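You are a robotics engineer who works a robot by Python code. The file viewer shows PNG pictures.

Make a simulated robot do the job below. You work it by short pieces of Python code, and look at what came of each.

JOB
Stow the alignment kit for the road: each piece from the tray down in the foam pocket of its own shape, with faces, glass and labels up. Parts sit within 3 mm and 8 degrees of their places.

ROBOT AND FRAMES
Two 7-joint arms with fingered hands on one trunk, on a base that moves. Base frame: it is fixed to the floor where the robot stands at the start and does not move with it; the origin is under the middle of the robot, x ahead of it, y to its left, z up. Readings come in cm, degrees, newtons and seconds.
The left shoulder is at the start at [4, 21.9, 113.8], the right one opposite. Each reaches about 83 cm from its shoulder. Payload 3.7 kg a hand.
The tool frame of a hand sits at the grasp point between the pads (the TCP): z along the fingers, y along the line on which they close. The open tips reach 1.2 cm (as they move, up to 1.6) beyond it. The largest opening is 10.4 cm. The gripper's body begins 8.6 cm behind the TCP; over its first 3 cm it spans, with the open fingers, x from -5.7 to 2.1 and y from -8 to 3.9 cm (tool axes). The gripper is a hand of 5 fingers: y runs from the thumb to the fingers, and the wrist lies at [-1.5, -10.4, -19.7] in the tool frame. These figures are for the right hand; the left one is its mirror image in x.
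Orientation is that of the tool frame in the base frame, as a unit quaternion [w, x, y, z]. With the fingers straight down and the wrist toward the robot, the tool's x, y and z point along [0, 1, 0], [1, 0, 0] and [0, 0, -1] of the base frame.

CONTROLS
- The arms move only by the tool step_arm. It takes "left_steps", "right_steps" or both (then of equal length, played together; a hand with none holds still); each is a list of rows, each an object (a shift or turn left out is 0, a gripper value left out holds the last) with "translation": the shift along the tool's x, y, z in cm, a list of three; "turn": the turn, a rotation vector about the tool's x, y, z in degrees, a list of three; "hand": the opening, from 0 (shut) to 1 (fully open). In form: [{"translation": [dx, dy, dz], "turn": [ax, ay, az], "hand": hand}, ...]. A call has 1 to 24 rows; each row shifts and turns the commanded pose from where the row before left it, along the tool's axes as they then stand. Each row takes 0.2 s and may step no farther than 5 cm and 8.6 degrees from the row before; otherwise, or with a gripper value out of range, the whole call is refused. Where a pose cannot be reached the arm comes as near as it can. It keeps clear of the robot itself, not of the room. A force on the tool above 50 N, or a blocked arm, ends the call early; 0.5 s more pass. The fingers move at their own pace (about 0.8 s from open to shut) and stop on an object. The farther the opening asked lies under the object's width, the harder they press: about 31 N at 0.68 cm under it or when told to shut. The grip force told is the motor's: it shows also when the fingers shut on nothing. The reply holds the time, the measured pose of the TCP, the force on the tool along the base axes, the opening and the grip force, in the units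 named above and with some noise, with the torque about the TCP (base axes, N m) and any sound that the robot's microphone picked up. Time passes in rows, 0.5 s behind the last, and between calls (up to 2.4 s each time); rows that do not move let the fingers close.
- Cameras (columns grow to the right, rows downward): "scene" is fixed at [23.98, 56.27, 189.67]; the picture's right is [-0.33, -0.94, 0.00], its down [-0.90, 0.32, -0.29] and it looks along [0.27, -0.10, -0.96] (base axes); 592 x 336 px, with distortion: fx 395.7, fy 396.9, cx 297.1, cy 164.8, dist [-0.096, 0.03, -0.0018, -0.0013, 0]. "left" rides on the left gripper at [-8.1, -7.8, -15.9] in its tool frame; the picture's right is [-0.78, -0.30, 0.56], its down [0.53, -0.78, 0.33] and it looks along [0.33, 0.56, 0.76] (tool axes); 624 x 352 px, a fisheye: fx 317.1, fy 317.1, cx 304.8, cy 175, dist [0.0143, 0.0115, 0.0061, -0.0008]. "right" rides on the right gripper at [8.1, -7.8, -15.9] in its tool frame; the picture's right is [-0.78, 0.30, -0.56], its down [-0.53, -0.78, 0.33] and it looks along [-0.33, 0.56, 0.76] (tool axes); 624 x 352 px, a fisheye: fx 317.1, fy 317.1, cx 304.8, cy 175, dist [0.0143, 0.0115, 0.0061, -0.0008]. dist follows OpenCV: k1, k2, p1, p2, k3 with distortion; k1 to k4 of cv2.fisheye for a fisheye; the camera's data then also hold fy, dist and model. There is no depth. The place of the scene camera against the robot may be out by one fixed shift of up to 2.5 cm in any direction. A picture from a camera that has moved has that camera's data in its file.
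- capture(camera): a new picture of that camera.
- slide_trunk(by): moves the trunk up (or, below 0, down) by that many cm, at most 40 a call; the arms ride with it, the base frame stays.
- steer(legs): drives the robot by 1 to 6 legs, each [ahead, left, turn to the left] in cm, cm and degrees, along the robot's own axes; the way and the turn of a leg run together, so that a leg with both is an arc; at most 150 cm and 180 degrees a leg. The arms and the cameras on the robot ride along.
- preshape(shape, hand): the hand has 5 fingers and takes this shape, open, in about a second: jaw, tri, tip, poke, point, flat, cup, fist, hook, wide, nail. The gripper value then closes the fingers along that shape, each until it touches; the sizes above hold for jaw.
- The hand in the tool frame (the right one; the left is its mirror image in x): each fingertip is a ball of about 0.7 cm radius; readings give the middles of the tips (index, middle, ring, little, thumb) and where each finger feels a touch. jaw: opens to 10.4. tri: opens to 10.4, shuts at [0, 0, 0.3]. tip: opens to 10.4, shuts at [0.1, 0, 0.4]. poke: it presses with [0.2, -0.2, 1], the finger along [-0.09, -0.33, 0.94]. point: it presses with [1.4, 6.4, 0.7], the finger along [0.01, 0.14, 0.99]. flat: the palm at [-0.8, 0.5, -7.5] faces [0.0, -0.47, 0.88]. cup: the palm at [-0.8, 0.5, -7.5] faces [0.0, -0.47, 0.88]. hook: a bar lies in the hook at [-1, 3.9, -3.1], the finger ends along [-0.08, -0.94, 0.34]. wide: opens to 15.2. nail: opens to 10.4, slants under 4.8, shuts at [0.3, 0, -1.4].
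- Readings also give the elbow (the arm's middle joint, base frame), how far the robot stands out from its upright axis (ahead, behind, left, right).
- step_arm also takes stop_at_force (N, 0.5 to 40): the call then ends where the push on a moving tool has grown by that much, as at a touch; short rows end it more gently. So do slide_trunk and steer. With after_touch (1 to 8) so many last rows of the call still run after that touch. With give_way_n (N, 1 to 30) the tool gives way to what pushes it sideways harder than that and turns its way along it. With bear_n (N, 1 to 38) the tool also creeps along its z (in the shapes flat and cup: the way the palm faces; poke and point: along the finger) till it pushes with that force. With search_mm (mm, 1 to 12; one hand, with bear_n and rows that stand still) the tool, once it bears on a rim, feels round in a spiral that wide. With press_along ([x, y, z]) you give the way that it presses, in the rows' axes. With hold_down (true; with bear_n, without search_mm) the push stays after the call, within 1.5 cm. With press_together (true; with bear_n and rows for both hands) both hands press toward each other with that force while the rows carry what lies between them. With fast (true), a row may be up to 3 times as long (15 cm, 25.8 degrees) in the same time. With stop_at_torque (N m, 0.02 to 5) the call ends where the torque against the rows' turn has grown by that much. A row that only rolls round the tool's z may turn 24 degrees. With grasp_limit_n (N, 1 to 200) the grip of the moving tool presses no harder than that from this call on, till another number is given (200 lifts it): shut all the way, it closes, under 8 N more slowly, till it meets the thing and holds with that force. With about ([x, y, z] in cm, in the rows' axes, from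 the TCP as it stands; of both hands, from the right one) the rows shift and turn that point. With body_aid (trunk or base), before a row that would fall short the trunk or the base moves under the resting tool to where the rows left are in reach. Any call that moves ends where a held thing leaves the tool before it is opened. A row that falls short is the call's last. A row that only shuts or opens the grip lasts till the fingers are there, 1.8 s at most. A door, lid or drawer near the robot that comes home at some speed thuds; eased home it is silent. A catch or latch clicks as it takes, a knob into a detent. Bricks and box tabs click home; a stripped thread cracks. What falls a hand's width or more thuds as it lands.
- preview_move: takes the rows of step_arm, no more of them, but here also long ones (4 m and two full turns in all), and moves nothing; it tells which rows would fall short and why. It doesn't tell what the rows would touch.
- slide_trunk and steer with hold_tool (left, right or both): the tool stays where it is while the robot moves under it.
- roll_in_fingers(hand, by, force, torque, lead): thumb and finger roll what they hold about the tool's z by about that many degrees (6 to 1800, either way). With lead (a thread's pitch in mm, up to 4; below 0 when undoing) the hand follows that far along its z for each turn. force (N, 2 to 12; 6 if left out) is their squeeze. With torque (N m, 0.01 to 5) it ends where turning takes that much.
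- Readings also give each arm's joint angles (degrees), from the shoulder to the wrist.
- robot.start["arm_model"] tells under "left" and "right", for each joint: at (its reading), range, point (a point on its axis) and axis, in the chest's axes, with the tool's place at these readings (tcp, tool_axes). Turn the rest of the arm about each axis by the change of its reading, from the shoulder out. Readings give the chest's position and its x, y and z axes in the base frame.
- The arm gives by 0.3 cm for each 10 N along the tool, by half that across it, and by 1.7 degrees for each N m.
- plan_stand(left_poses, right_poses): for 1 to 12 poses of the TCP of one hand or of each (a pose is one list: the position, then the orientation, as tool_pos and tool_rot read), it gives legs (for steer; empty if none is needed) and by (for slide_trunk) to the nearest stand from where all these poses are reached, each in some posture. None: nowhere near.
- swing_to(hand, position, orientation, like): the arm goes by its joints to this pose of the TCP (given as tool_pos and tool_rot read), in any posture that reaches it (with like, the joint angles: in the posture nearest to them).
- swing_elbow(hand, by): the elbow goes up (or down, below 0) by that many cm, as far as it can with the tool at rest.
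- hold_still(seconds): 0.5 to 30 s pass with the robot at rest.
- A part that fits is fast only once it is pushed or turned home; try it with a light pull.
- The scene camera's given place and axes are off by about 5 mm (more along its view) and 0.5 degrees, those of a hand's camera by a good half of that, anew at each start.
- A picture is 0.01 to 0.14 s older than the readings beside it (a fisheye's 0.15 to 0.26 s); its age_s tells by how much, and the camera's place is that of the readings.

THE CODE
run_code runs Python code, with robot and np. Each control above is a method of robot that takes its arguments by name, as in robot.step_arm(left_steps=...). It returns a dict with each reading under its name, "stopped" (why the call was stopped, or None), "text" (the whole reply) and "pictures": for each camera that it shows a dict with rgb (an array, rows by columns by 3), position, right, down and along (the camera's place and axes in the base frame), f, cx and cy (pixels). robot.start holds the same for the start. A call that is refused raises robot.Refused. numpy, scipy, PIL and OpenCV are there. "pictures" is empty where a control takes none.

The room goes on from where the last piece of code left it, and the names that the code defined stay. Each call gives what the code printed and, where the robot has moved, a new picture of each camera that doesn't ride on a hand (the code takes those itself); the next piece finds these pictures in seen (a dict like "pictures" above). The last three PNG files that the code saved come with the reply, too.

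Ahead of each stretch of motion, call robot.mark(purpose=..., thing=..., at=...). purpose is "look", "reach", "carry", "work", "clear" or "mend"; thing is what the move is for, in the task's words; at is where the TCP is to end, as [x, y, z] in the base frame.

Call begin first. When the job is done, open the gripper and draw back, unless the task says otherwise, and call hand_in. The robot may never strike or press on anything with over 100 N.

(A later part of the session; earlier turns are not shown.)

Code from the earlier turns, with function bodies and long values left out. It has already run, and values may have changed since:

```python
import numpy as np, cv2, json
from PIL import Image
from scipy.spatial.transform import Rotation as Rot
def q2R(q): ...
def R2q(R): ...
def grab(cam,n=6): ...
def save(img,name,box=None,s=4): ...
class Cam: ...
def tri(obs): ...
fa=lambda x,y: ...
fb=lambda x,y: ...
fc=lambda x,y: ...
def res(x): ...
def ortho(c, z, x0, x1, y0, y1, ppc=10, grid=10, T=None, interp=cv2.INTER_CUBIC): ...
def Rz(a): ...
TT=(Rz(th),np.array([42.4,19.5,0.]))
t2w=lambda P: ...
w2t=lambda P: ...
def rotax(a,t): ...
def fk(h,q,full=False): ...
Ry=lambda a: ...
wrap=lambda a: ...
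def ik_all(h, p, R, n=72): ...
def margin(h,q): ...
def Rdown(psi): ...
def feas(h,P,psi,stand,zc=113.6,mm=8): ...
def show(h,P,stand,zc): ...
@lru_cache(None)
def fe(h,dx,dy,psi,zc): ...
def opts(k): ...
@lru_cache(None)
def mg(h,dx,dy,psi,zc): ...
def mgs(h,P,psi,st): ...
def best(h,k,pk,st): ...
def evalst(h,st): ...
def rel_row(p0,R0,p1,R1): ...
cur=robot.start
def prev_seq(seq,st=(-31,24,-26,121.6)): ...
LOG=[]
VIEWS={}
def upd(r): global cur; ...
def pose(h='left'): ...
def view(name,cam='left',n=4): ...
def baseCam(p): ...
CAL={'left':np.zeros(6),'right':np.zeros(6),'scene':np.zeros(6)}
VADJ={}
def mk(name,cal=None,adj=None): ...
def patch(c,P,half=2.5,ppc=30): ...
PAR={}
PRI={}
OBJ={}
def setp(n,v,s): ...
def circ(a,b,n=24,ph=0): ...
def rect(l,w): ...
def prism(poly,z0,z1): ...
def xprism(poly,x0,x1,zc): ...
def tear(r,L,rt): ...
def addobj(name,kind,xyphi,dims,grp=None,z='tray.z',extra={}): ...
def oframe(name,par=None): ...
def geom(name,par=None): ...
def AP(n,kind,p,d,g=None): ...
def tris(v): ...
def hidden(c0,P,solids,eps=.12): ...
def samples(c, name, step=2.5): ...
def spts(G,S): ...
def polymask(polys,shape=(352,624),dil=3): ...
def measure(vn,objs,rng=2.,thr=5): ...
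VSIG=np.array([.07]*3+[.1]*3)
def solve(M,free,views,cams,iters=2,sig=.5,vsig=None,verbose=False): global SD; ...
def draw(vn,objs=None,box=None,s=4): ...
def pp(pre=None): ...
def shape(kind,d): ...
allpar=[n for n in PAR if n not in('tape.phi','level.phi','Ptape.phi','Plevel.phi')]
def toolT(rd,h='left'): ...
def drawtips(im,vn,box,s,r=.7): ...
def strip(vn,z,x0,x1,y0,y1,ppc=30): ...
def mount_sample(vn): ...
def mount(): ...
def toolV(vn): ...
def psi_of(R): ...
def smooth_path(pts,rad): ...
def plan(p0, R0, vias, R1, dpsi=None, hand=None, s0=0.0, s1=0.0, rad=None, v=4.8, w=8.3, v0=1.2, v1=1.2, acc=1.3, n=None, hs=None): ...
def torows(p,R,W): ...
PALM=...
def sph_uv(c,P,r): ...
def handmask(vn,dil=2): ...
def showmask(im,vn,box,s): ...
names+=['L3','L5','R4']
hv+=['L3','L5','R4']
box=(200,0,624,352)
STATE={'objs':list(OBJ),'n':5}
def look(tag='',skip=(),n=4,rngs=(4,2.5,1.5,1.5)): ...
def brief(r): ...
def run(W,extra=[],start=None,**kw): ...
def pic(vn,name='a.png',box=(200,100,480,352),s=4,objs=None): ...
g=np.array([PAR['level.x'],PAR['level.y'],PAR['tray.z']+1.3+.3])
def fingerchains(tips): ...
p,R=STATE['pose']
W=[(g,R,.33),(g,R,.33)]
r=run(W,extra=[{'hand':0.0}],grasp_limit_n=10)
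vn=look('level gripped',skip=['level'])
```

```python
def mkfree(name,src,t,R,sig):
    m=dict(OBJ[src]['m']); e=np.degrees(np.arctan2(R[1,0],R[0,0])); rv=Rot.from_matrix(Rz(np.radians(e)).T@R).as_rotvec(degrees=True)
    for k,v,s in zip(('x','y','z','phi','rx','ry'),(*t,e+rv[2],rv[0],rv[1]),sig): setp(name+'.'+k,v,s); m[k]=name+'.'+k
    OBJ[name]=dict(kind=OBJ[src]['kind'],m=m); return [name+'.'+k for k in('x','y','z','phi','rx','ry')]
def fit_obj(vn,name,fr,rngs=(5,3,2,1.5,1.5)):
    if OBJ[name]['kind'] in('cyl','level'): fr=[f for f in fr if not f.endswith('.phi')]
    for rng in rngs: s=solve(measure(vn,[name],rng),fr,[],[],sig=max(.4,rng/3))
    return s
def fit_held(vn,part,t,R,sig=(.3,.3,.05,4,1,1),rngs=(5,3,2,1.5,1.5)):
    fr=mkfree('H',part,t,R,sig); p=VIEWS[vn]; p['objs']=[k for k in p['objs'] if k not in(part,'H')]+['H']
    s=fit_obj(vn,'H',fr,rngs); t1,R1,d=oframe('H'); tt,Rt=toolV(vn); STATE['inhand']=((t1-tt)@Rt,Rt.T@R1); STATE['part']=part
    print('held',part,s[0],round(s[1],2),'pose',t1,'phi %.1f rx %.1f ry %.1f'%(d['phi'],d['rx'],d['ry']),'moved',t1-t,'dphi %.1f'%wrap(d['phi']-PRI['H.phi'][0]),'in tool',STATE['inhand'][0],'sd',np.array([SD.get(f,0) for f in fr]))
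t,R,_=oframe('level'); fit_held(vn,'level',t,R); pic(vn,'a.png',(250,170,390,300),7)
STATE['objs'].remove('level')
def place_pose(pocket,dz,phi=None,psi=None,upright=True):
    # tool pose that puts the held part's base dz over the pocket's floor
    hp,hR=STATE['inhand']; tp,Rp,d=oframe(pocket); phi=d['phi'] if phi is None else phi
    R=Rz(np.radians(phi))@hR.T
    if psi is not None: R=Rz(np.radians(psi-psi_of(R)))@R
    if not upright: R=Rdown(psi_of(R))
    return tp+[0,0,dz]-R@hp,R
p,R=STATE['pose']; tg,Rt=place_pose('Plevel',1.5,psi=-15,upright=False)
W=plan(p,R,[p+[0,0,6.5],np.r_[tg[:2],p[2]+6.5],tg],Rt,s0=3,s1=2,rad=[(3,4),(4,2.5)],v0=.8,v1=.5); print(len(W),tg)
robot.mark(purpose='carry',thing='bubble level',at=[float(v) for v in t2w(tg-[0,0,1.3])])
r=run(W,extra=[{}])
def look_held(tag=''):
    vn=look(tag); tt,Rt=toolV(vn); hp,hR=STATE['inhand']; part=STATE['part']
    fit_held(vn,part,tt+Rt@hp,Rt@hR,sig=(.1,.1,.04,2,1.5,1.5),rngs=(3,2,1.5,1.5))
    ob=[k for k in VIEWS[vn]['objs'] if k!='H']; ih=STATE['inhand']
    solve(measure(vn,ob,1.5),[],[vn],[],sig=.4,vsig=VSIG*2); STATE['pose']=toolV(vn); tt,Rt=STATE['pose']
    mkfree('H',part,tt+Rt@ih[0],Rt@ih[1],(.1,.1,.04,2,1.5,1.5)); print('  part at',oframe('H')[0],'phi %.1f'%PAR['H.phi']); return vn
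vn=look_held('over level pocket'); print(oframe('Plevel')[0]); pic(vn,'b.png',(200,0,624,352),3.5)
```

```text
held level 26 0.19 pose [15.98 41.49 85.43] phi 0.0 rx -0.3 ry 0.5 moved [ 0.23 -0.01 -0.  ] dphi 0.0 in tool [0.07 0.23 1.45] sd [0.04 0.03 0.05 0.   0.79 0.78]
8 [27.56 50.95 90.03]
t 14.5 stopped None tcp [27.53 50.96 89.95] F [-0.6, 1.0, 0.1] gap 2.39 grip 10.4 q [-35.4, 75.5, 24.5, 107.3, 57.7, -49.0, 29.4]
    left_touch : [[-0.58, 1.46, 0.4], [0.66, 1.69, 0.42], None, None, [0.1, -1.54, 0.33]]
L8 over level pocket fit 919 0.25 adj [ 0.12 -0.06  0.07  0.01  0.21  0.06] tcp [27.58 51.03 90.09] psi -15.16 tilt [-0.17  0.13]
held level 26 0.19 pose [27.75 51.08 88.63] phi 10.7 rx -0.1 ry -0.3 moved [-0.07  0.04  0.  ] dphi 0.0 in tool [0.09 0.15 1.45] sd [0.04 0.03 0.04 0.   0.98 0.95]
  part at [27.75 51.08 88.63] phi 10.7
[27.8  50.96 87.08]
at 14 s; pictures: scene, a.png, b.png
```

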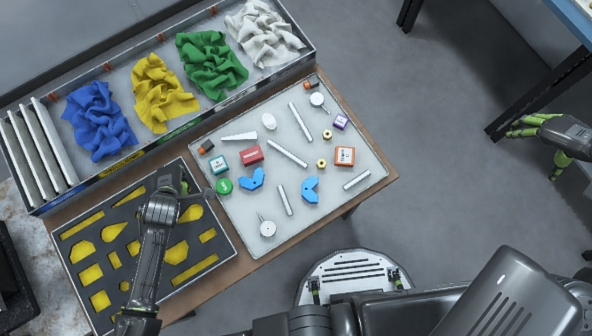

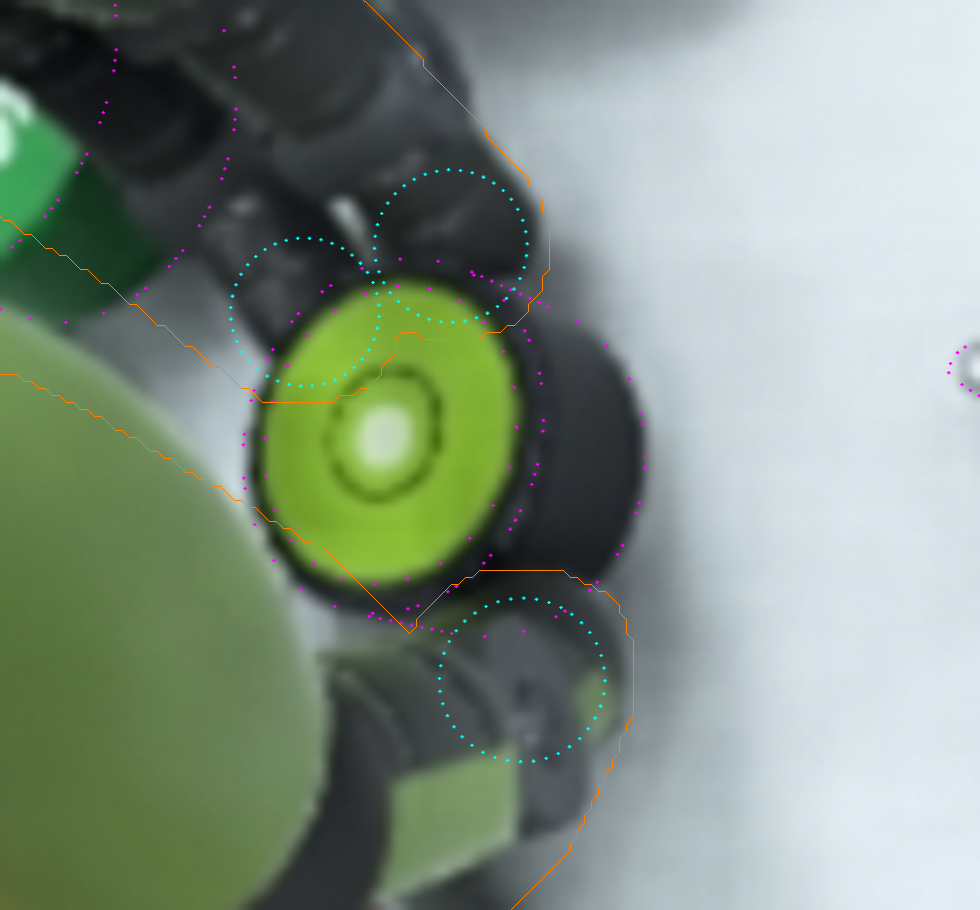

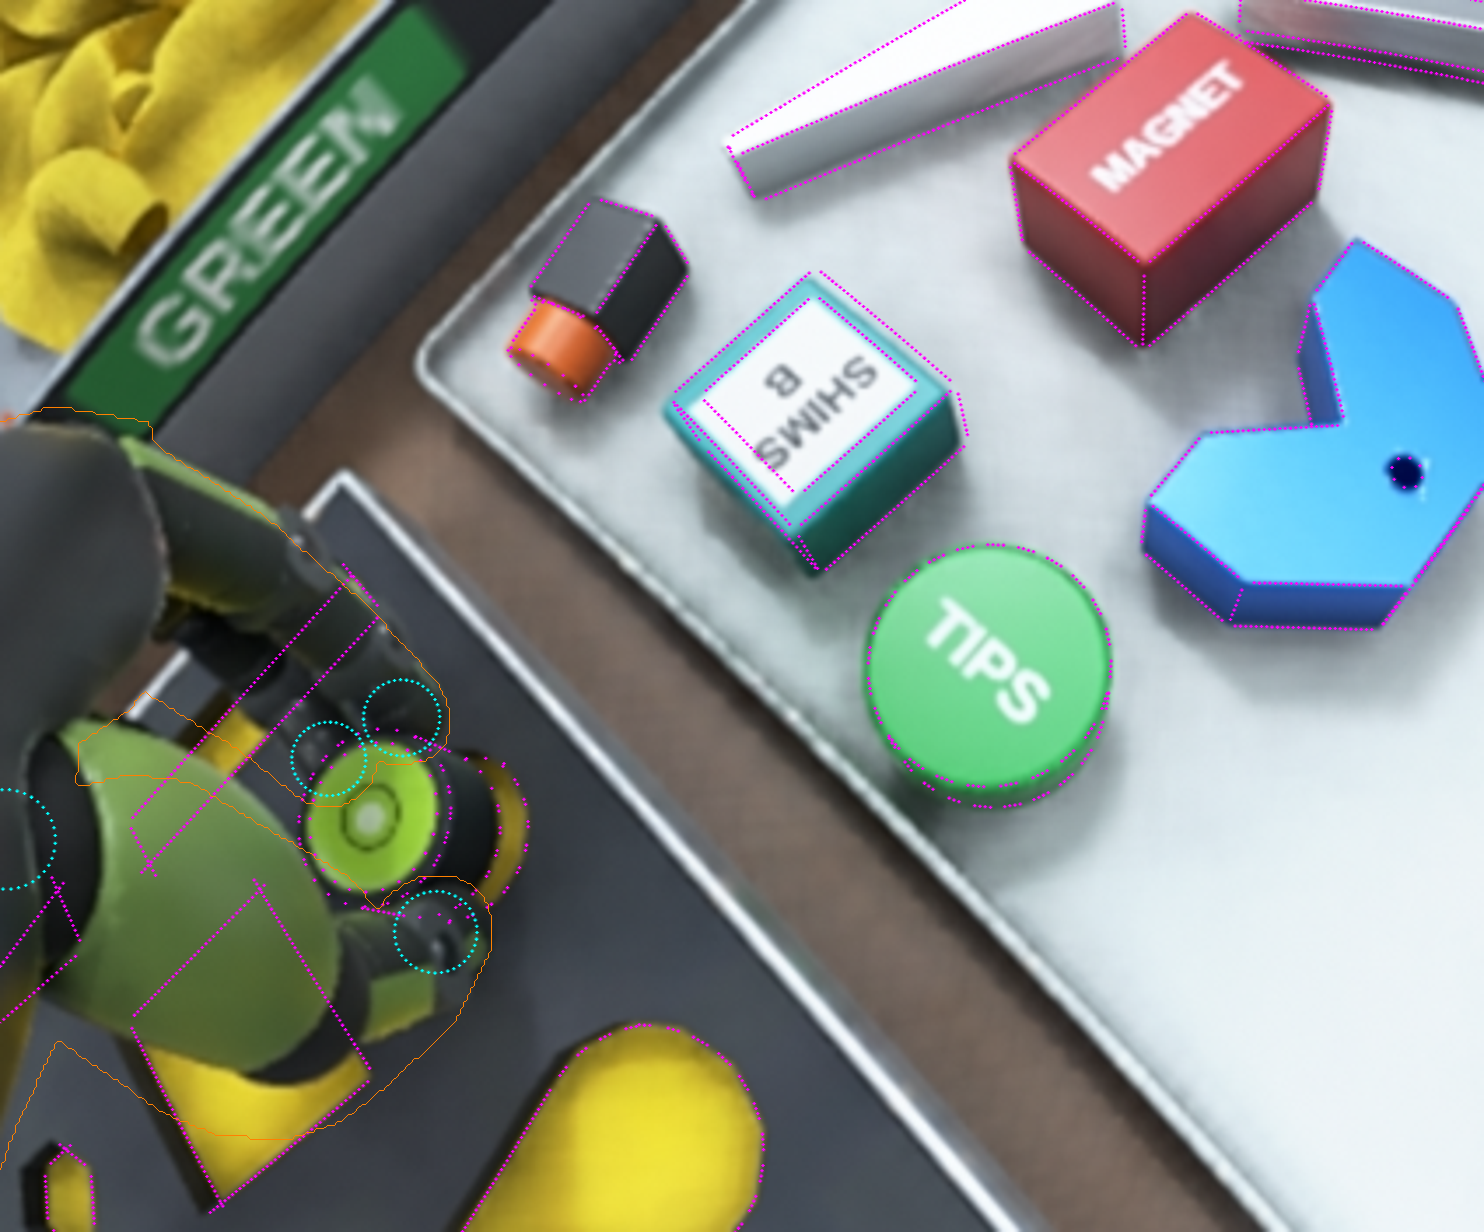

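```python
PAR['teal.y']+=.2; setp('teal.lab',3.1,.1); setp('teal.lab2',3.5,.1); setp('purple.lab',2.75,.1); setp('purple.lab2',2.45,.1)
setp('level.r',1.56,.02)
BAV=list(names)+['L6','L8']; BASKIP={}
def ba(its=(1.2,1.),free=None):
    fr=[n for n in (free or allpar)]
    for rng in its:
        M=[]
        for v in BAV:
            p=VIEWS[v]; keep=p['objs']; ob=[k for k in keep if k!='H' and not k.startswith('s_') and k not in BASKIP.get(v,())]
            if 'H' in keep:
                if 'Hp' not in p: p['Hp']=[g[0] for g in geom('H')]; c=mk(v); p['mask']=p['mask']|polymask([cv2.convexHull(c.proj(g).astype(np.float32))[:,0] for g in p['Hp']],dil=2)
                p['objs']=[k for k in keep if k!='H']
            M+=measure(v,ob,rng*(1.5 if mk(v).pos[2]<112 else 1))
        s=solve(M,fr,[v for v in BAV if v!='S0'],['left','right','scene'],sig=.4)
    print('BA',s,CAL['left'],'tray %.2f foam %.2f +%.2f'%(PAR['tray.z'],PAR['foam.z'],PAR['foam.h']))
c8=mk('L8'); Hrel=((oframe('H')[0]-c8.pos)@c8.R,c8.R.T@oframe('H')[1])
ba((1.5,1.2,1.)); pp(['teal','Plevel','level','purple','orange','tape'])
c8=mk('L8'); tt,Rt=toolV('L8'); STATE['pose']=(tt,Rt); th_=c8.pos+c8.R@Hrel[0]; STATE['inhand']=((th_-tt)@Rt,Rt.T@c8.R@Hrel[1]); print(th_,STATE['inhand'][0],VADJ['L8'])
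def lower(pocket,dz,phi=None,keep_psi=False,f=3,**kw):
    p,R=STATE['pose']; hp,hR=STATE['inhand']
    tg,Rt=place_pose(pocket,dz,phi,psi=psi_of(R) if keep_psi else None,**kw); top=tg[2]-dz+PAR['foam.h']+.3
    W=[(np.r_[tg[:2],max(top,(p[2]+top)/2)],Rt,None),(np.r_[tg[:2],top],Rt,None)]
    n=int(np.ceil((top-tg[2])/.25)); W+=[(np.r_[tg[:2],top+(tg[2]-top)*i/n],Rt,None) for i in range(1,n+1)]
    print('shift',tg-p,'turn',Rot.from_matrix(Rt@R.T).as_rotvec(degrees=True)); return run(W,stop_at_force=f)
r=lower('Plevel',.1,keep_psi=True,upright=False)
vn=look_held('level down'); pic(vn,'a.png',(230,150,410,320),6)
```

```text
BA (13194, 0.19170002501013023) [-0.24 -0.26  0.08 -0.17  0.37  0.36] tray 85.44 foam 87.05 +0.76
orange x=12.55 y=10.01 phi=-37.63 l=5.09 h=2.18 lab=4.25 lab2=3.73
teal x=28.91 y=40.23 phi=-6.21 l=4.19 h=2.15 lab=3.10 lab2=3.52
purple x=21.51 y=5.23 phi=29.43 l=3.25 h=2.18 lab=2.83 lab2=2.52
tape x=22.74 y=41.85 phi=0.00 r=2.11 h=2.07
level x=15.73 y=41.47 phi=0.00 r=1.57 h=1.86 ri=1.33
Plevel x=27.80 y=50.95 phi=0.00 r=1.69
[27.74 51.06 88.62] [0.05 0.15 1.43] [ 0.07 -0.03  0.01 -0.03  0.08  0.04]
shift [ 0.07 -0.1  -1.47] turn [-0.09 -0.03  0.  ]
t 16.2 stopped stopped in row 6 (left hand): the force on the tool changed by as much as was asked; the commanded pose now lies on the row's line, as far along as the tool got tcp [27.78 50.77 89.14] F [0.4, -0.2, -0.3] gap 2.46 grip 10.4 q [-34.3, 76.4, 21.2, 106.3, 56.9, -46.7, 30.8]
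    left_touch : [[-0.58, 1.51, 0.53], [0.73, 1.52, 0.38], None, None, [0.2, -1.58, 0.37]]
    stopped in row 6 (left hand) : the force on the tool changed by as much as was asked; the commanded pose now lies on the row's line, as far along as the tool got
L9 level down fit 931 0.21 adj [-0.04 -0.03 -0.05 -0.13  0.06 -0.03] tcp [27.72 50.9  89.12] psi -15.19 tilt [ 0.02 -0.04]
held level 24 0.27 pose [27.89 50.95 87.7 ] phi 10.7 rx -0.4 ry -0.5 moved [0.01 0.04 0.01] dphi 0.0 in tool [0.09 0.15 1.43] sd [0.05 0.04 0.04 0.   1.12 1.01]
  part at [27.89 50.95 87.69] phi 10.7
at 16 s; pictures: scene, a.png
```

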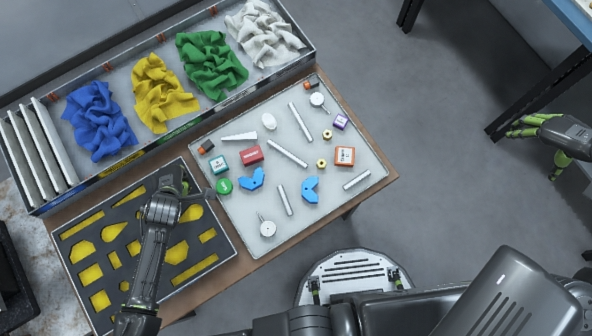

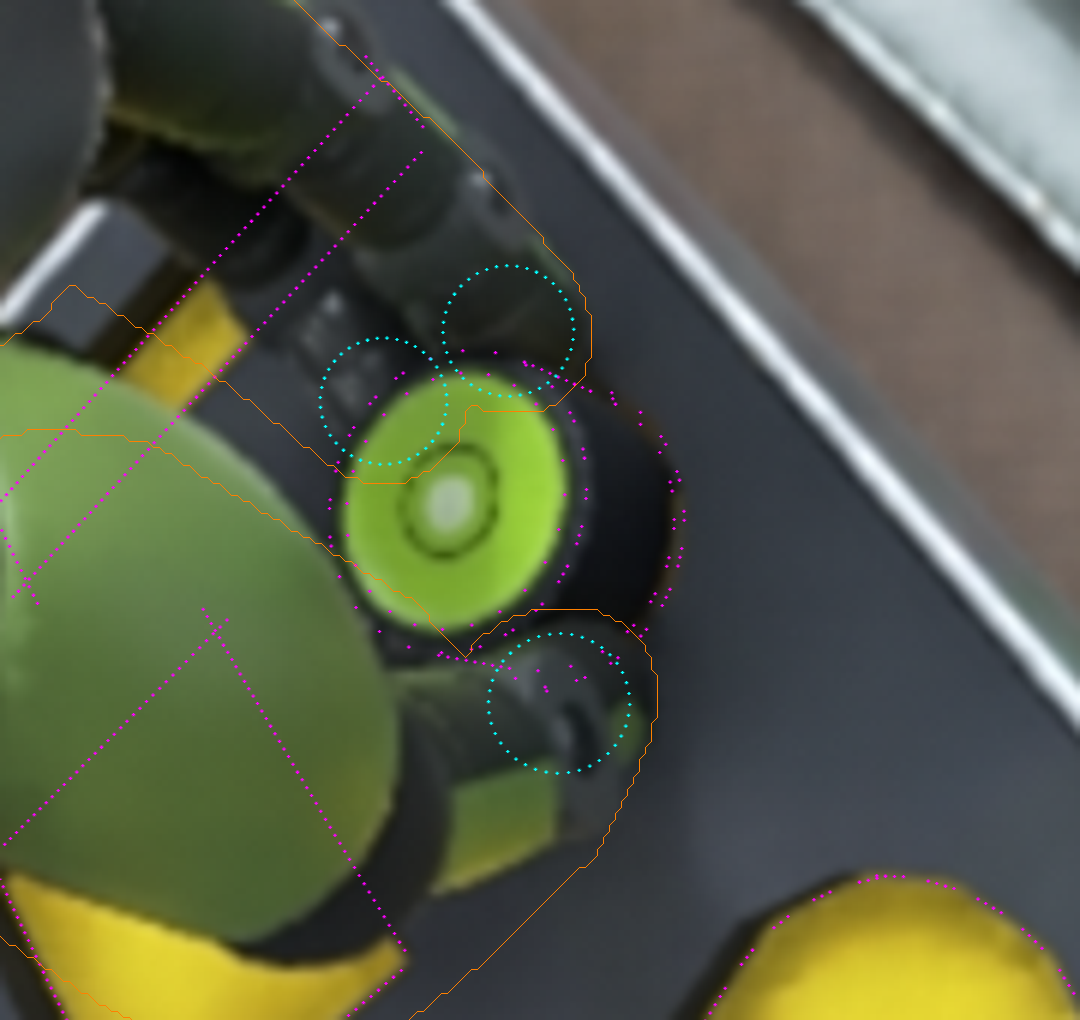

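```python
p,R=STATE['pose']; d=oframe('Plevel')[0]-oframe('H')[0]; d[2]=0
W=[(p+d,R,None)]+[(p+d-[0,0,.08*i],R,None) for i in range(1,7)]
r=run(W,extra=[{},{}],stop_at_force=4); print(r['left_fingertips'],r['left_moment'])
vn=look_held('level down 2'); pic(vn,'a.png',(230,150,410,320),6)
```

```text
t 17.6 stopped stopped in row 5 (left hand): the force on the tool changed by as much as was asked; the commanded pose now lies on the row's line, as far along as the tool got tcp [27.73 50.77 89.14] F [-0.2, 0.5, 0.4] gap 2.46 grip 10.6 q [-34.1, 76.2, 21.1, 106.5, 56.3, -47.1, 31.5]
    left_touch : [[-0.61, 1.47, 0.55], [0.7, 1.62, 0.42], None, None, [0.2, -1.5, 0.29]]
    stopped in row 5 (left hand) : the force on the tool changed by as much as was asked; the commanded pose now lies on the row's line, as far along as the tool got
[[-0.78, 1.92, 0.41], [0.92, 2.01, 0.38], [2.47, -0.36, -6.54], [3.72, -0.6, -7.13], [0.12, -2.07, 0.3]] [-0.02, 0.04, -0.01]
L10 level down 2 fit 936 0.19 adj [-0.03 -0.    0.15 -0.09  0.02 -0.06] tcp [27.67 50.87 89.13] psi -14.68 tilt [ 0.01 -0.08]
held level 21 0.36 pose [27.83 50.94 87.71] phi 11.2 rx -0.5 ry -0.4 moved [-0.    0.01  0.  ] dphi 0.0 in tool [0.11 0.14 1.42] sd [0.05 0.05 0.04 0.   1.14 1.04]
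  part at [27.83 50.94 87.71] phi 11.2
at 18 s; pictures: scene, a.png
```

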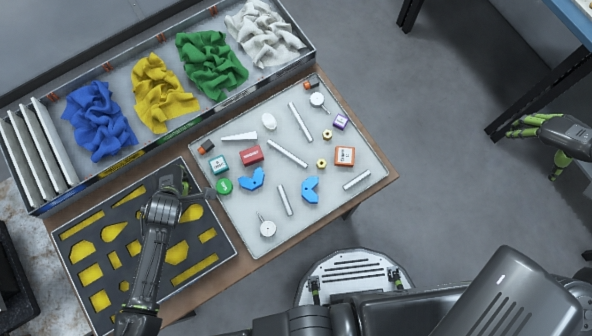

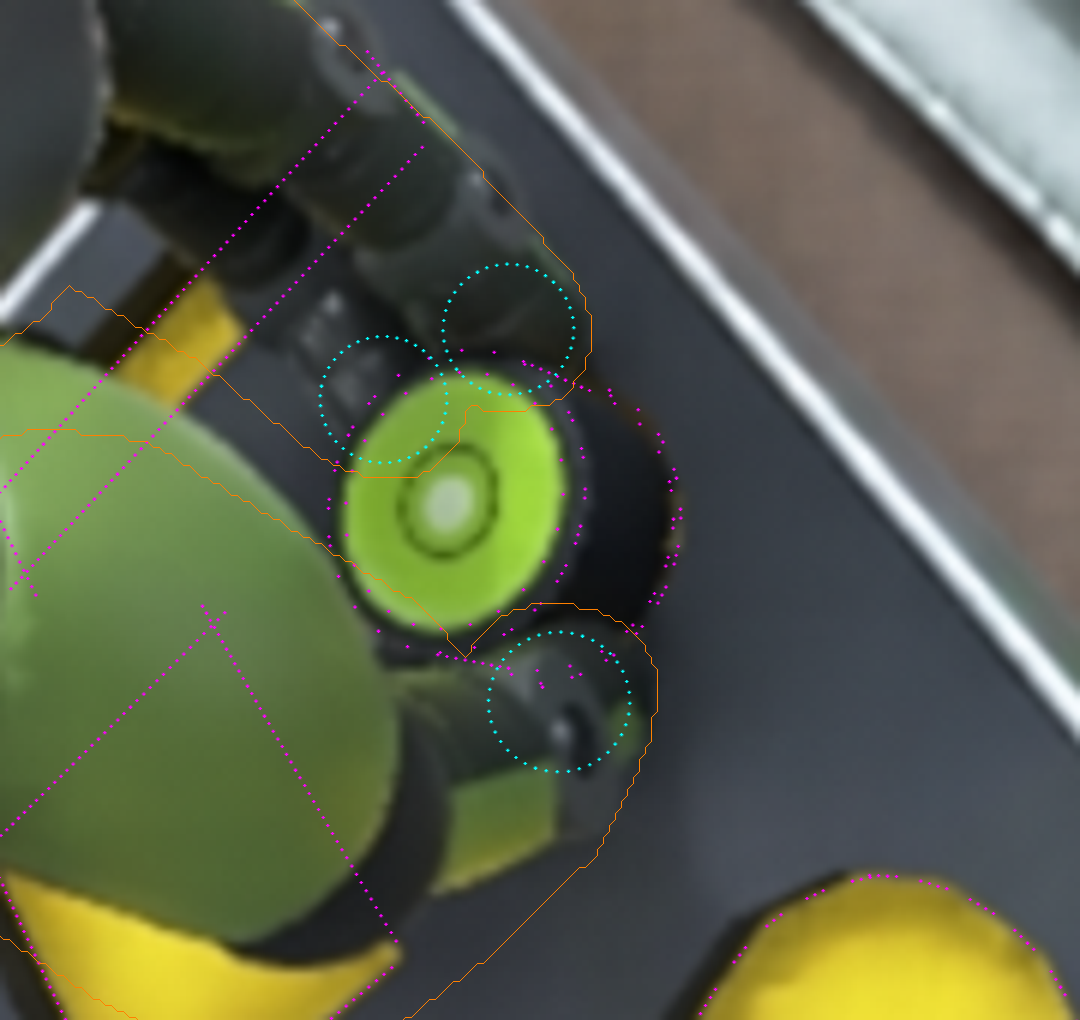

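```python
def release(w,dz=0.,extra=.8):
    p,R=STATE['pose']; h=(w+extra)/10.25
    return run([(p+[0,0,dz],R,h)],extra=[{}]) if dz else run([],extra=[{'hand':h},{}])
def check_seat(part,pocket,phi=None,vn=None,rngs=(4,2.5,1.5,1.5)):
    vn=vn or look('seated '+part,skip=[pocket]); tp,Rp,d=oframe(pocket); nm='s_'+part
    fr=mkfree(nm,part,tp,Rp if phi is None else Rz(np.radians(phi)),(.15,.15,.3,2,4,4)); p=VIEWS[vn]; p['objs']=[k for k in p['objs'] if k not in('H',nm)]+[nm]
    s=fit_obj(vn,nm,fr,rngs); t1,R1,d1=oframe(nm)
    print('SEAT',part,s[0],round(s[1],2),'offset',t1-tp,'dphi %.1f rx %.1f ry %.1f'%(wrap(d1['phi']-PRI[nm+'.phi'][0]),d1['rx'],d1['ry']),'sd',np.array([SD.get(f,0) for f in fr]))
    if nm not in STATE['objs']: STATE['objs'].append(nm)
    if pocket in STATE['objs']: STATE['objs'].remove(pocket)
    return vn
robot.mark(purpose='clear',thing='bubble level',at=[float(v) for v in t2w(STATE['pose'][0])])
r=release(3.15,dz=-.08)
vn=check_seat('level','Plevel'); pic(vn,'a.png',(230,150,410,320),6)
```

```text
t 19.3 stopped None tcp [27.52 50.92 89.04] F [0.4, -0.2, 1.4] gap 3.56 grip 0.0 q [-34.2, 76.0, 21.1, 106.7, 56.1, -47.1, 31.6]
    left_touch : [[-1.31, 2.41, 1.1], [0.84, 1.73, 0.25], None, None, [0.09, -1.28, 0.19]]
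L11 seated level fit 924 0.21 adj [ 0.02  0.08  0.01 -0.17 -0.03 -0.05] tcp [27.58 50.86 89.04] psi -14.69 tilt [ 0.02 -0.06]
SEAT level 22 0.22 offset [ 0.03 -0.03  0.03] dphi 0.0 rx -1.0 ry -0.6 sd [0.11 0.07 0.14 0.   1.45 1.82]
at 19 s; pictures: scene, a.png
```

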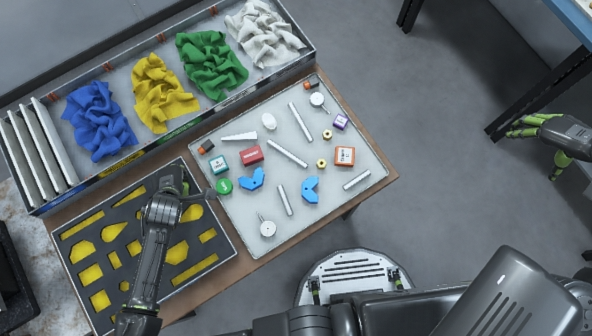

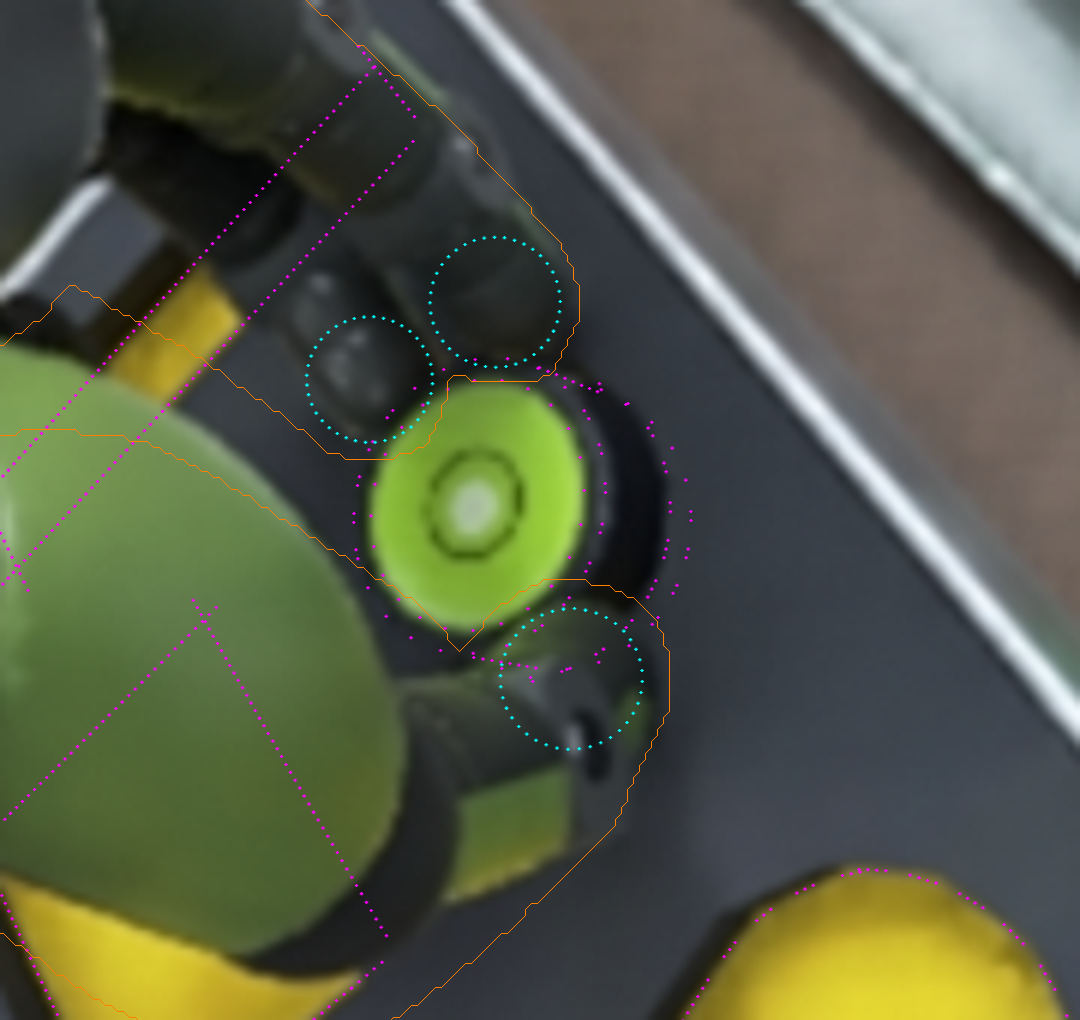

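```python
print(r['text'])
view('tmp'); print(VIEWS['tmp']['position'],VIEWS['L11']['position'], np.abs(VIEWS['tmp']['img']-VIEWS['L11']['img']).max())
save(np.hstack([VIEWS['L10']['img'][130:330,220:400],VIEWS['tmp']['img'][130:330,220:400]]),'a.png',None,4.4)
```

```text
t: 19.3
left_tool_pos: [57.57, 75.36, 89.04]
left_tool_rot: [0.0, 0.716, 0.698, 0.0]
left_wrist_force: [0.4, -0.2, 1.4]
left_moment: [-0.01, -0.04, 0.01]
left_finger_gap: 3.56
left_gripper_force: 0.0
left_shape: tri
left_fingertips: [[-0.8, 2.24, 0.31], [0.97, 2.3, 0.33], [2.53, -0.7, -5.91], [3.55, -0.8, -6.53], [-0.14, -1.94, 0.22]]
left_touch: [[-1.31, 2.41, 1.1], [0.84, 1.73, 0.25], -, -, [0.09, -1.28, 0.19]]
left_joint angles: [-34.2, 76.0, 21.1, 106.7, 56.1, -47.1, 31.6]
left_elbow: [20.11, 86.98, 114.45]
right_tool_pos: [32.49, 2.28, 115.81]
right_tool_rot: [-0.001, 0.586, 0.81, 0.0]
right_wrist_force: [-0.5, -0.1, 0.6]
right_moment: [-0.02, 0.01, -0.01]
right_finger_gap: 10.35
right_gripper_force: 0.0
right_shape: jaw
right_fingertips: [[0.52, 5.77, 0.28], [-1.08, 5.97, 0.43], [-2.86, 5.89, 0.02], [-4.32, 5.72, -1.91], [-0.04, -5.89, 0.27]]
right_joint angles: [100.8, 87.4, -64.8, 133.7, -75.9, 80.0, -160.4]
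right_elbow: [1.61, -17.76, 122.3]
left joints allow a turn about the tool's z of: [80.0, -150.0]
trunk travel left (down, up): [-44.8, 2.4]
robot x, y, heading: [6.6, 36.26, -12.9]
stands out: [46.8, 30.9, 59.3, 60.2]
chest position: [6.76, 35.93, 120.99]
chest axes: [[0.9745, -0.2246, -0.0004], [0.2246, 0.9745, -0.0004], [0.0005, 0.0003, 1.0]]
[ 49.47  67.33 104.97] [ 49.47  67.33 104.97] 3.75
at 19 s; pictures: a.png
```

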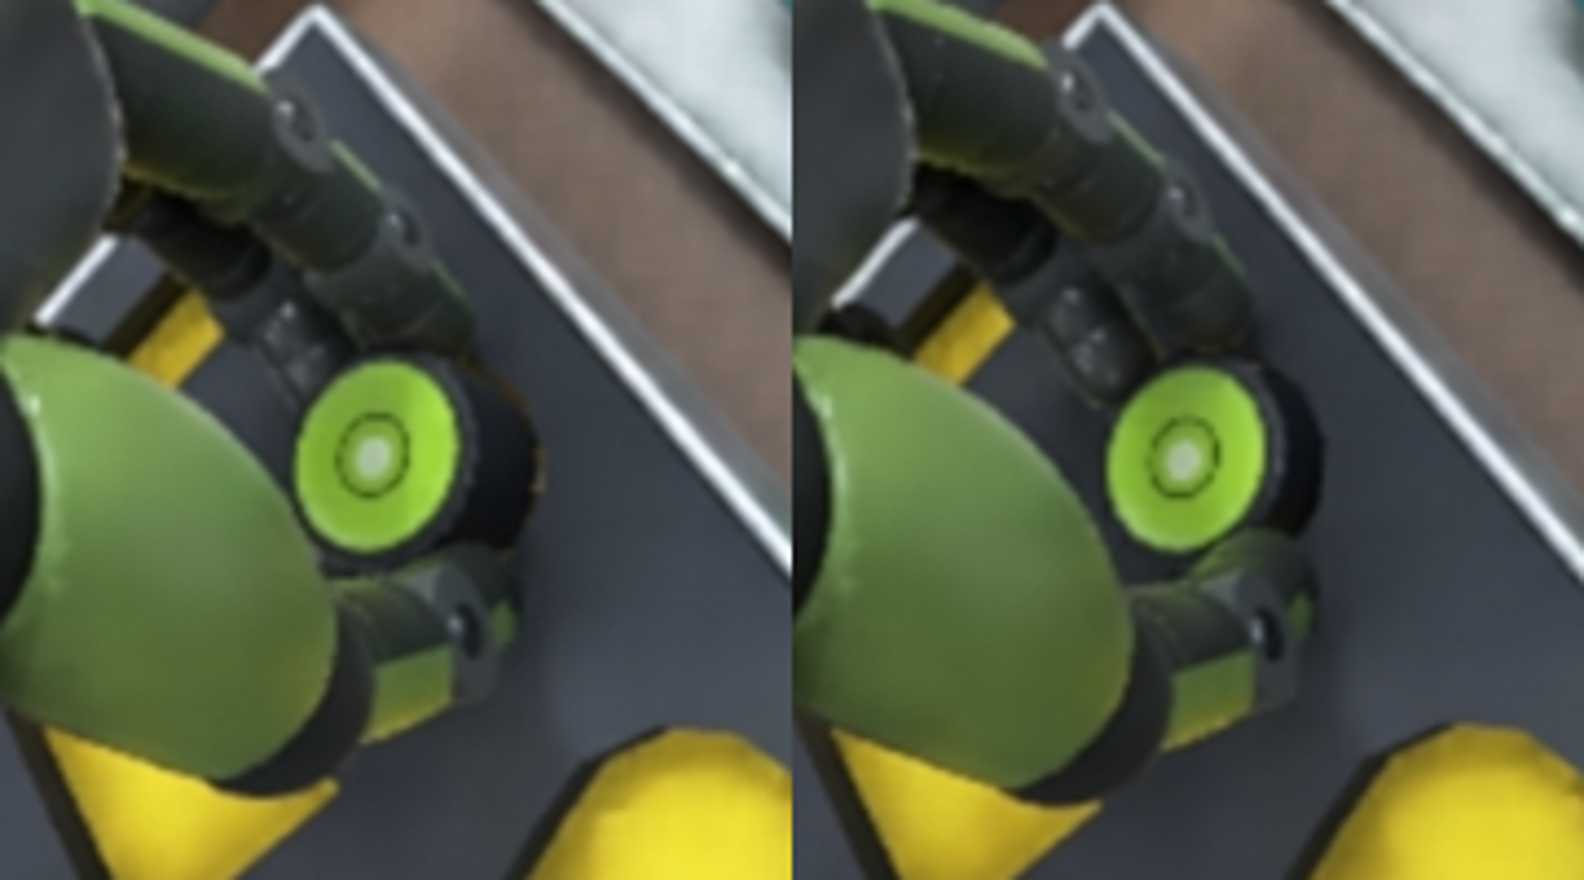

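```python
def tips_for(gap): y=gap/2+.8; return [[-.88,y-.05,.33],[.88,y,.35],[0,0,0],[0,0,0],[0,-y-.08,.27]]
def hand_spheres(gap):
    S=[]
    for ch in fingerchains(tips_for(gap)):
        for (a,ra),(b,rb) in zip(ch,ch[1:]):
            for t in np.linspace(0,1,6): S.append(np.r_[a+(b-a)*t,ra+(rb-ra)*t])
    for x in(2.5,3.7): S+=[[x,3.2,-5.5,.95],[x,1.5,-4.6,.9],[x,-.5,-5.3,.9]]
    return np.array(S)
def poly_dist(P2,poly):
    a=poly; b=np.roll(poly,-1,0); e=b-a; t=np.clip(((P2[:,None]-a)*e).sum(-1)/np.maximum((e*e).sum(1),1e-9),0,1); d=np.linalg.norm(P2[:,None]-a-t[...,None]*e,axis=-1).min(1)
    ins=np.array([cv2.pointPolygonTest(poly.astype(np.float32),(float(p[0]),float(p[1])),False)>0 for p in P2]); return np.where(ins,0,d)
def obstacles(skip=(),extra=()):
    O=[]
    for k in list(STATE['objs'])+list(extra):
        if k[0]=='P' or k in skip or k=='H': continue
        for v,sm,so in geom(k):
            if not so: continue
            n=len(v)//2; vert=abs((v[n]-v[0])[2])>.7*np.linalg.norm(v[n]-v[0])
            O.append((k,v[:n,:2] if vert else cv2.convexHull(v[:,:2].astype(np.float32))[:,0].astype(float),v[:,2].max()))
    bx=lambda x0,x1,y0,y1:np.array([[x0,y0],[x1,y0],[x1,y1],[x0,y1]],float)
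    O+=[('bin',bx(41.5,80,0,89),93.5),('rim',bx(38.3,39,2,45),86.15),('rim',bx(1.5,2.2,2,45),86.15),('rim',bx(2,39,1.9,2.6),86.15),('rim',bx(2,39,44.2,44.9),86.15)]
    return O
def clear(p,R,gap,skip=(),extra=(),top=3):
    S=hand_spheres(gap); C=S[:,:3]@R.T+p; out={}
    for k,poly,zt in obstacles(skip,extra):
        if k!='bin' and np.linalg.norm(poly-p[:2],axis=1).min()>(45 if k=='rim' else 14): continue
        d=np.hypot(poly_dist(C[:,:2],poly),np.maximum(C[:,2]-zt,0))-S[:,3]; out[k]=min(out.get(k,9),round(float(d.min()),2))
    return sorted(out.items(),key=lambda x:x[1])[:top]
def gpose(part,psi,off=(0,0),dep=.5,h=None):
    t,R,d=oframe(part); h=h or d.get('h',1.56); return t+R@[off[0],off[1],0]+[0,0,h-dep+.38],Rdown(psi)
for part,psi,w in(('teal',-96.2,4.15),('teal',-6.2,4.15),('tape',-58,4.2),('brB',-2,4.2),('magnet',-10.7,3.65),('magnet',-100.7,5.65),('plugB',10.6,2.06),('wedge',-25.8,1.9),('plugA',-7,2.06),('dialB',-60,4.06)):
    p,R=gpose(part,psi); print(part,psi,clear(p,R,w+1.2,[part]))
def reach_plan(part,psi,w,off=(0,0),dep=.5,h=None,hover=3.2,zt=93.5,op=1.3,dpsi=None,R1=None,**kw):
    p,R=STATE['pose']; g,Rg=gpose(part,psi,off,dep,h); Rg=Rg if R1 is None else R1; hv_=g+[0,0,hover]; h0=cur['left_finger_gap']/10.25
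    STATE['g']=dict(part=part,psi=psi,w=w,off=off,dep=dep,h=h,rel=oframe(part)[1].T@Rg)
    return plan(p,R,[np.r_[p[:2],zt],np.r_[hv_[:2],zt],hv_],Rg,dpsi=dpsi,hand=(STATE.get('hand',h0),(w+op)/10.25),s0=2.0,s1=1.,rad=[(2.5,4),(4,2.5)],v0=1.,v1=.6,**kw)
def pv(*Ws):
    p,R=STATE['pose']; W=sum(Ws,[])
    if len(W)>24: k=np.unique(np.round(np.linspace(0,len(W)-1,24)).astype(int)); W=[W[i] for i in k]
    r=robot.preview_move(left_steps=torows(p,R,W)); print('preview',len(W),r['text'].split('\n')[0]); return 'every row' in r['text']
def carry_guess(W,part,pocket,phi,dz=1.6,zt=94,dpsi=None):
    g,Rg=gpose(part,**{k:STATE['g'][k] for k in('psi','off','dep','h')}); t,R,_=oframe(part); hp,hR=(t-g)@Rg,Rg.T@R; Rt=Rz(np.radians(phi))@hR.T; tg=oframe(pocket)[0]+[0,0,dz]-Rt@hp
    print('place psi %.0f'%psi_of(Rt),tg,clear(tg-[0,0,dz],Rt,STATE['g']['w']+1.2))
    return [(g,Rg,None)]+plan(g,Rg,[np.r_[g[:2],zt],np.r_[tg[:2],zt],tg],Rt,dpsi=dpsi,s0=3,s1=2)
STATE['hand']=.44
W=reach_plan('teal',-96.2,4.15); print(len(W)); pv(W); pv(W,carry_guess(W,'teal','Pteal',90))
W=reach_plan('tape',-58,4.2); print(len(W)); pv(W); pv(W,carry_guess(W,'tape','Ptape',50))
```

```text
teal -96.2 [('rim', 0.29), ('magnet', 1.5), ('plugB', 3.86)]
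teal -6.2 [('tape', -0.21), ('plugB', 0.78), ('wedge', 2.81)]
tape -58 [('rim', 0.12), ('teal', 0.42), ('brB', 0.73)]
brB -2 [('magnet', -0.16), ('teal', 3.24), ('rodSB', 3.76)]
magnet -10.7 [('brB', -0.09), ('wedge', 0.96), ('rodLB', 3.52)]
magnet -100.7 [('rodLB', 0.77), ('teal', 1.91), ('wedge', 2.72)]
plugB 10.6 [('rim', 0.26), ('teal', 0.53), ('bin', 1.47)]
wedge -25.8 [('magnet', 0.49), ('rim', 2.17), ('bin', 3.24)]
plugA -7 [('dialA', -0.15), ('rim', 0.14), ('bin', 0.77)]
dialB -60 [('rodSB', 1.84), ('rim', 2.25), ('brB', 7.26)]
13
preview 13 every row is in reach
place psi 0 [13.72 83.18 90.68] [('bin', 9), ('rim', 9)]
preview 24 left hand would fall short: row 11, 12 (row 11: joint 1, 5 at its end (1 is at the shoulder); short by 2.5 cm and 0.0 degrees; another posture of the arm reaches the last pose; with body_aid the robot looks for a place from which the rows are in reach)
8
preview 8 every row is in reach
place psi -8 [20.86 62.65 90.6 ] [('s_level', 8.42), ('bin', 9), ('rim', 9)]
preview 19 every row is in reach
at 19 s; pictures: scene
```

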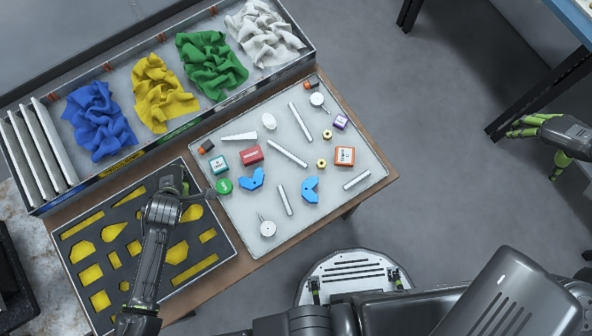

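```python
def tochest(p,R):
    Cx=np.array(cur['chest axes']).T; return Cx.T@(t2w(p)-np.array(cur['chest position'])),Cx.T@TT[0]@R
def family(p,R,step=2):
    q,El,d=ik_all('left',*tochest(p,R),36); o=np.argsort(q[:,0]+1000*(q[:,5]>0))
    print('wrist dist %.1f'%d)
    for i in o[::step]: print('  ',np.round(q[i]).astype(int),'elbow',np.round(El[i]),'margin %.0f'%margin('left',q[i]))
family(*gpose('teal',-96.2),1); family(*STATE['pose']); print(cur['left_joint angles'])
W=reach_plan('teal',-96.2,4.15); g,Rg=gpose('teal',-96.2); pv(W,[(g,Rg,None),(g+[0,0,3],Rg,None),(g+[0,0,6],Rg,None)])
```

```text
wrist dist 52.0
   [ 29  46  -4  71  79 -95 -76] elbow [ 16.  44. -19.] margin 20
   [  29   40    5   71   71 -100  -77] elbow [ 17.  42. -20.] margin 15
   [  30   34   12   71   62 -106  -80] elbow [ 18.  40. -21.] margin 9
   [ 30  51 -13  71  87 -89 -75] elbow [ 16.  46. -17.] margin 26
   [  31   29   20   71   53 -111  -83] elbow [ 20.  38. -22.] margin 4
   [ 33  56 -24  71  95 -83 -75] elbow [ 15.  48. -14.] margin 32
   [ 38  61 -37  71 103 -77 -76] elbow [ 15.  49. -12.] margin 38
   [ 47  65 -53  71 112 -71 -78] elbow [16. 50. -9.] margin 44
   [ 59  68 -72  71 121 -66 -81] elbow [16. 50. -6.] margin 43
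   [  70    1   88   71  -47 -114 -138] elbow [ 34.  24. -11.] margin 1
   [ 74  68 -94  71 130 -61 -85] elbow [17. 50. -4.] margin 34
   [  76    1   97   71  -56 -109 -142] elbow [35. 24. -8.] margin 6
   [  81    2  105   71  -65 -104 -145] elbow [35. 25. -5.] margin 11
   [  86    4  113   71  -74  -98 -147] elbow [35. 26. -3.] margin 17
   [  88   67 -116   71  141  -57  -90] elbow [18. 50. -1.] margin 23
   [  91    6  121   71  -82  -93 -149] elbow [35. 27. -0.] margin 22
   [  96    9  128   71  -90  -87 -149] elbow [35. 28.  2.] margin 19
   [  99   64 -134   71  152  -53  -96] elbow [19. 49.  1.] margin 12
   [ 100   13  136   71  -98  -81 -149] elbow [34. 30.  4.] margin 11
   [ 104   17  143   71 -106  -75 -147] elbow [33. 32.  6.] margin 4
   [  29   46   -4   71 -101   95  104] elbow [ 16.  44. -19.] margin 20
   [  29   40    5   71 -109  100  103] elbow [ 17.  42. -20.] margin 15
   [  30   34   12   71 -118  106  100] elbow [ 18.  40. -21.] margin 9
   [ 30  51 -13  71 -93  89 105] elbow [ 16.  46. -17.] margin 26
   [  31   29   20   71 -127  111   97] elbow [ 20.  38. -22.] margin 4
   [ 33  56 -24  71 -85  83 105] elbow [ 15.  48. -14.] margin 32
   [ 38  61 -37  71 -77  77 104] elbow [ 15.  49. -12.] margin 38
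   [ 47  65 -53  71 -68  71 102] elbow [16. 50. -9.] margin 44
   [ 59  68 -72  71 -59  66  99] elbow [16. 50. -6.] margin 49
   [ 70   1  88  71 133 114  42] elbow [ 34.  24. -11.] margin 1
   [ 74  68 -94  71 -50  61  95] elbow [17. 50. -4.] margin 53
   [ 76   1  97  71 124 109  38] elbow [35. 24. -8.] margin 6
   [ 81   2 105  71 115 104  35] elbow [35. 25. -5.] margin 11
   [ 86   4 113  71 106  98  33] elbow [35. 26. -3.] margin 17
   [  88   67 -116   71  -39   57   90] elbow [18. 50. -1.] margin 31
   [ 91   6 121  71  98  93  31] elbow [35. 27. -0.] margin 22
   [ 96   9 128  71  90  87  31] elbow [35. 28.  2.] margin 19
   [  99   64 -134   71  -28   53   84] elbow [19. 49.  1.] margin 13
   [100  13 136  71  82  81  31] elbow [34. 30.  4.] margin 11
   [104  17 143  71  74  75  33] elbow [33. 32.  6.] margin 4
wrist dist 40.0
   [ -49  145  -31  106  -56  -28 -153] elbow [24. 41. 15.] margin 2
   [-40  79  24 106  57 -44  33] elbow [ 2. 53. -5.] margin 26
   [-30 117 -20 106  22 -12 102] elbow [12. 50. 11.] margin 30
   [-23 110 -19 106  43 -17  75] elbow [10. 52.  9.] margin 37
   [-16  57  21 106  51 -64  15] elbow [  1.  49. -16.] margin 38
   [-11  50  24 106  48 -70   9] elbow [  2.  47. -20.] margin 38
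   [ -2  36  30 106  39 -82  -3] elbow [  5.  41. -25.] margin 33
   [  8  24  38 106  29 -91 -17] elbow [ 10.  36. -28.] margin 24
   [ 13  18  42 106  23 -95 -24] elbow [ 12.  33. -29.] margin 20
   [ 25   7  53 106   9 -99 -40] elbow [ 18.  27. -28.] margin 16
   [  38   -1   65  106   -5 -100  -57] elbow [ 24.  23. -24.] margin 15
   [ 53  -5  78 106 -18 -97 -73] elbow [ 29.  21. -19.] margin 18
   [ 68  -7  93 106 -31 -90 -88] elbow [ 33.  20. -12.] margin 16
   [  83   -4  107  106  -41  -80 -102] elbow [35. 21. -4.] margin 19
   [  97    2  120  106  -49  -68 -114] elbow [35. 25.  3.] margin 25
   [ 106   95 -128  106   58  -37   40] elbow [ 3. 53. -1.] margin 19
   [ 115   17  137  106  -57  -49 -131] elbow [32. 32. 12.] margin 10
   [ 126   29  146  106  -58  -35 -145] elbow [27. 38. 15.] margin 1
   [-45 138 -27 106 129  21  15] elbow [21. 44. 15.] margin 9
   [ -40   79   24  106 -123   44 -147] elbow [ 2. 53. -5.] margin 25
   [ -28   72   19  106 -124   51 -153] elbow [ 1. 52. -9.] margin 19
   [ -22   64   19  106 -126   58 -159] elbow [  1.  51. -13.] margin 13
   [ -13  102  -22  106 -127   23 -121] elbow [ 7. 53.  6.] margin 37
   [   3   30   34  106 -146   87  170] elbow [  7.  38. -27.] margin 2
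   [  13   96  -42  106 -123   30 -132] elbow [ 5. 53.  2.] margin 38
   [  19   12   47  106 -164   97  148] elbow [ 15.  30. -28.] margin 0
   [ 60  -7  86 106 155  94  99] elbow [ 32.  20. -15.] margin 9
   [ 76  -6 100 106 144  85  85] elbow [35. 20. -8.] margin 17
   [ 90  -1 114 106 135  74  72] elbow [36. 23. -0.] margin 22
   [104   7 126 106 128  62  61] elbow [35. 27.  6.] margin 21
   [110  11 132 106 125  55  55] elbow [33. 29.  9.] margin 15
   [121  23 141 106 122  42  43] elbow [29. 35. 13.] margin 6
[-34.2, 76.0, 21.1, 106.7, 56.1, -47.1, 31.6]
preview 16 left hand would fall short: row 14 (row 14: joint 1, 5 at its end (1 is at the shoulder); short by 2.7 cm and 0.0 degrees; another posture of the arm reaches the last pose; with body_aid the robot looks for a place from which the rows are in reach)
at 19 s; pictures: scene
```

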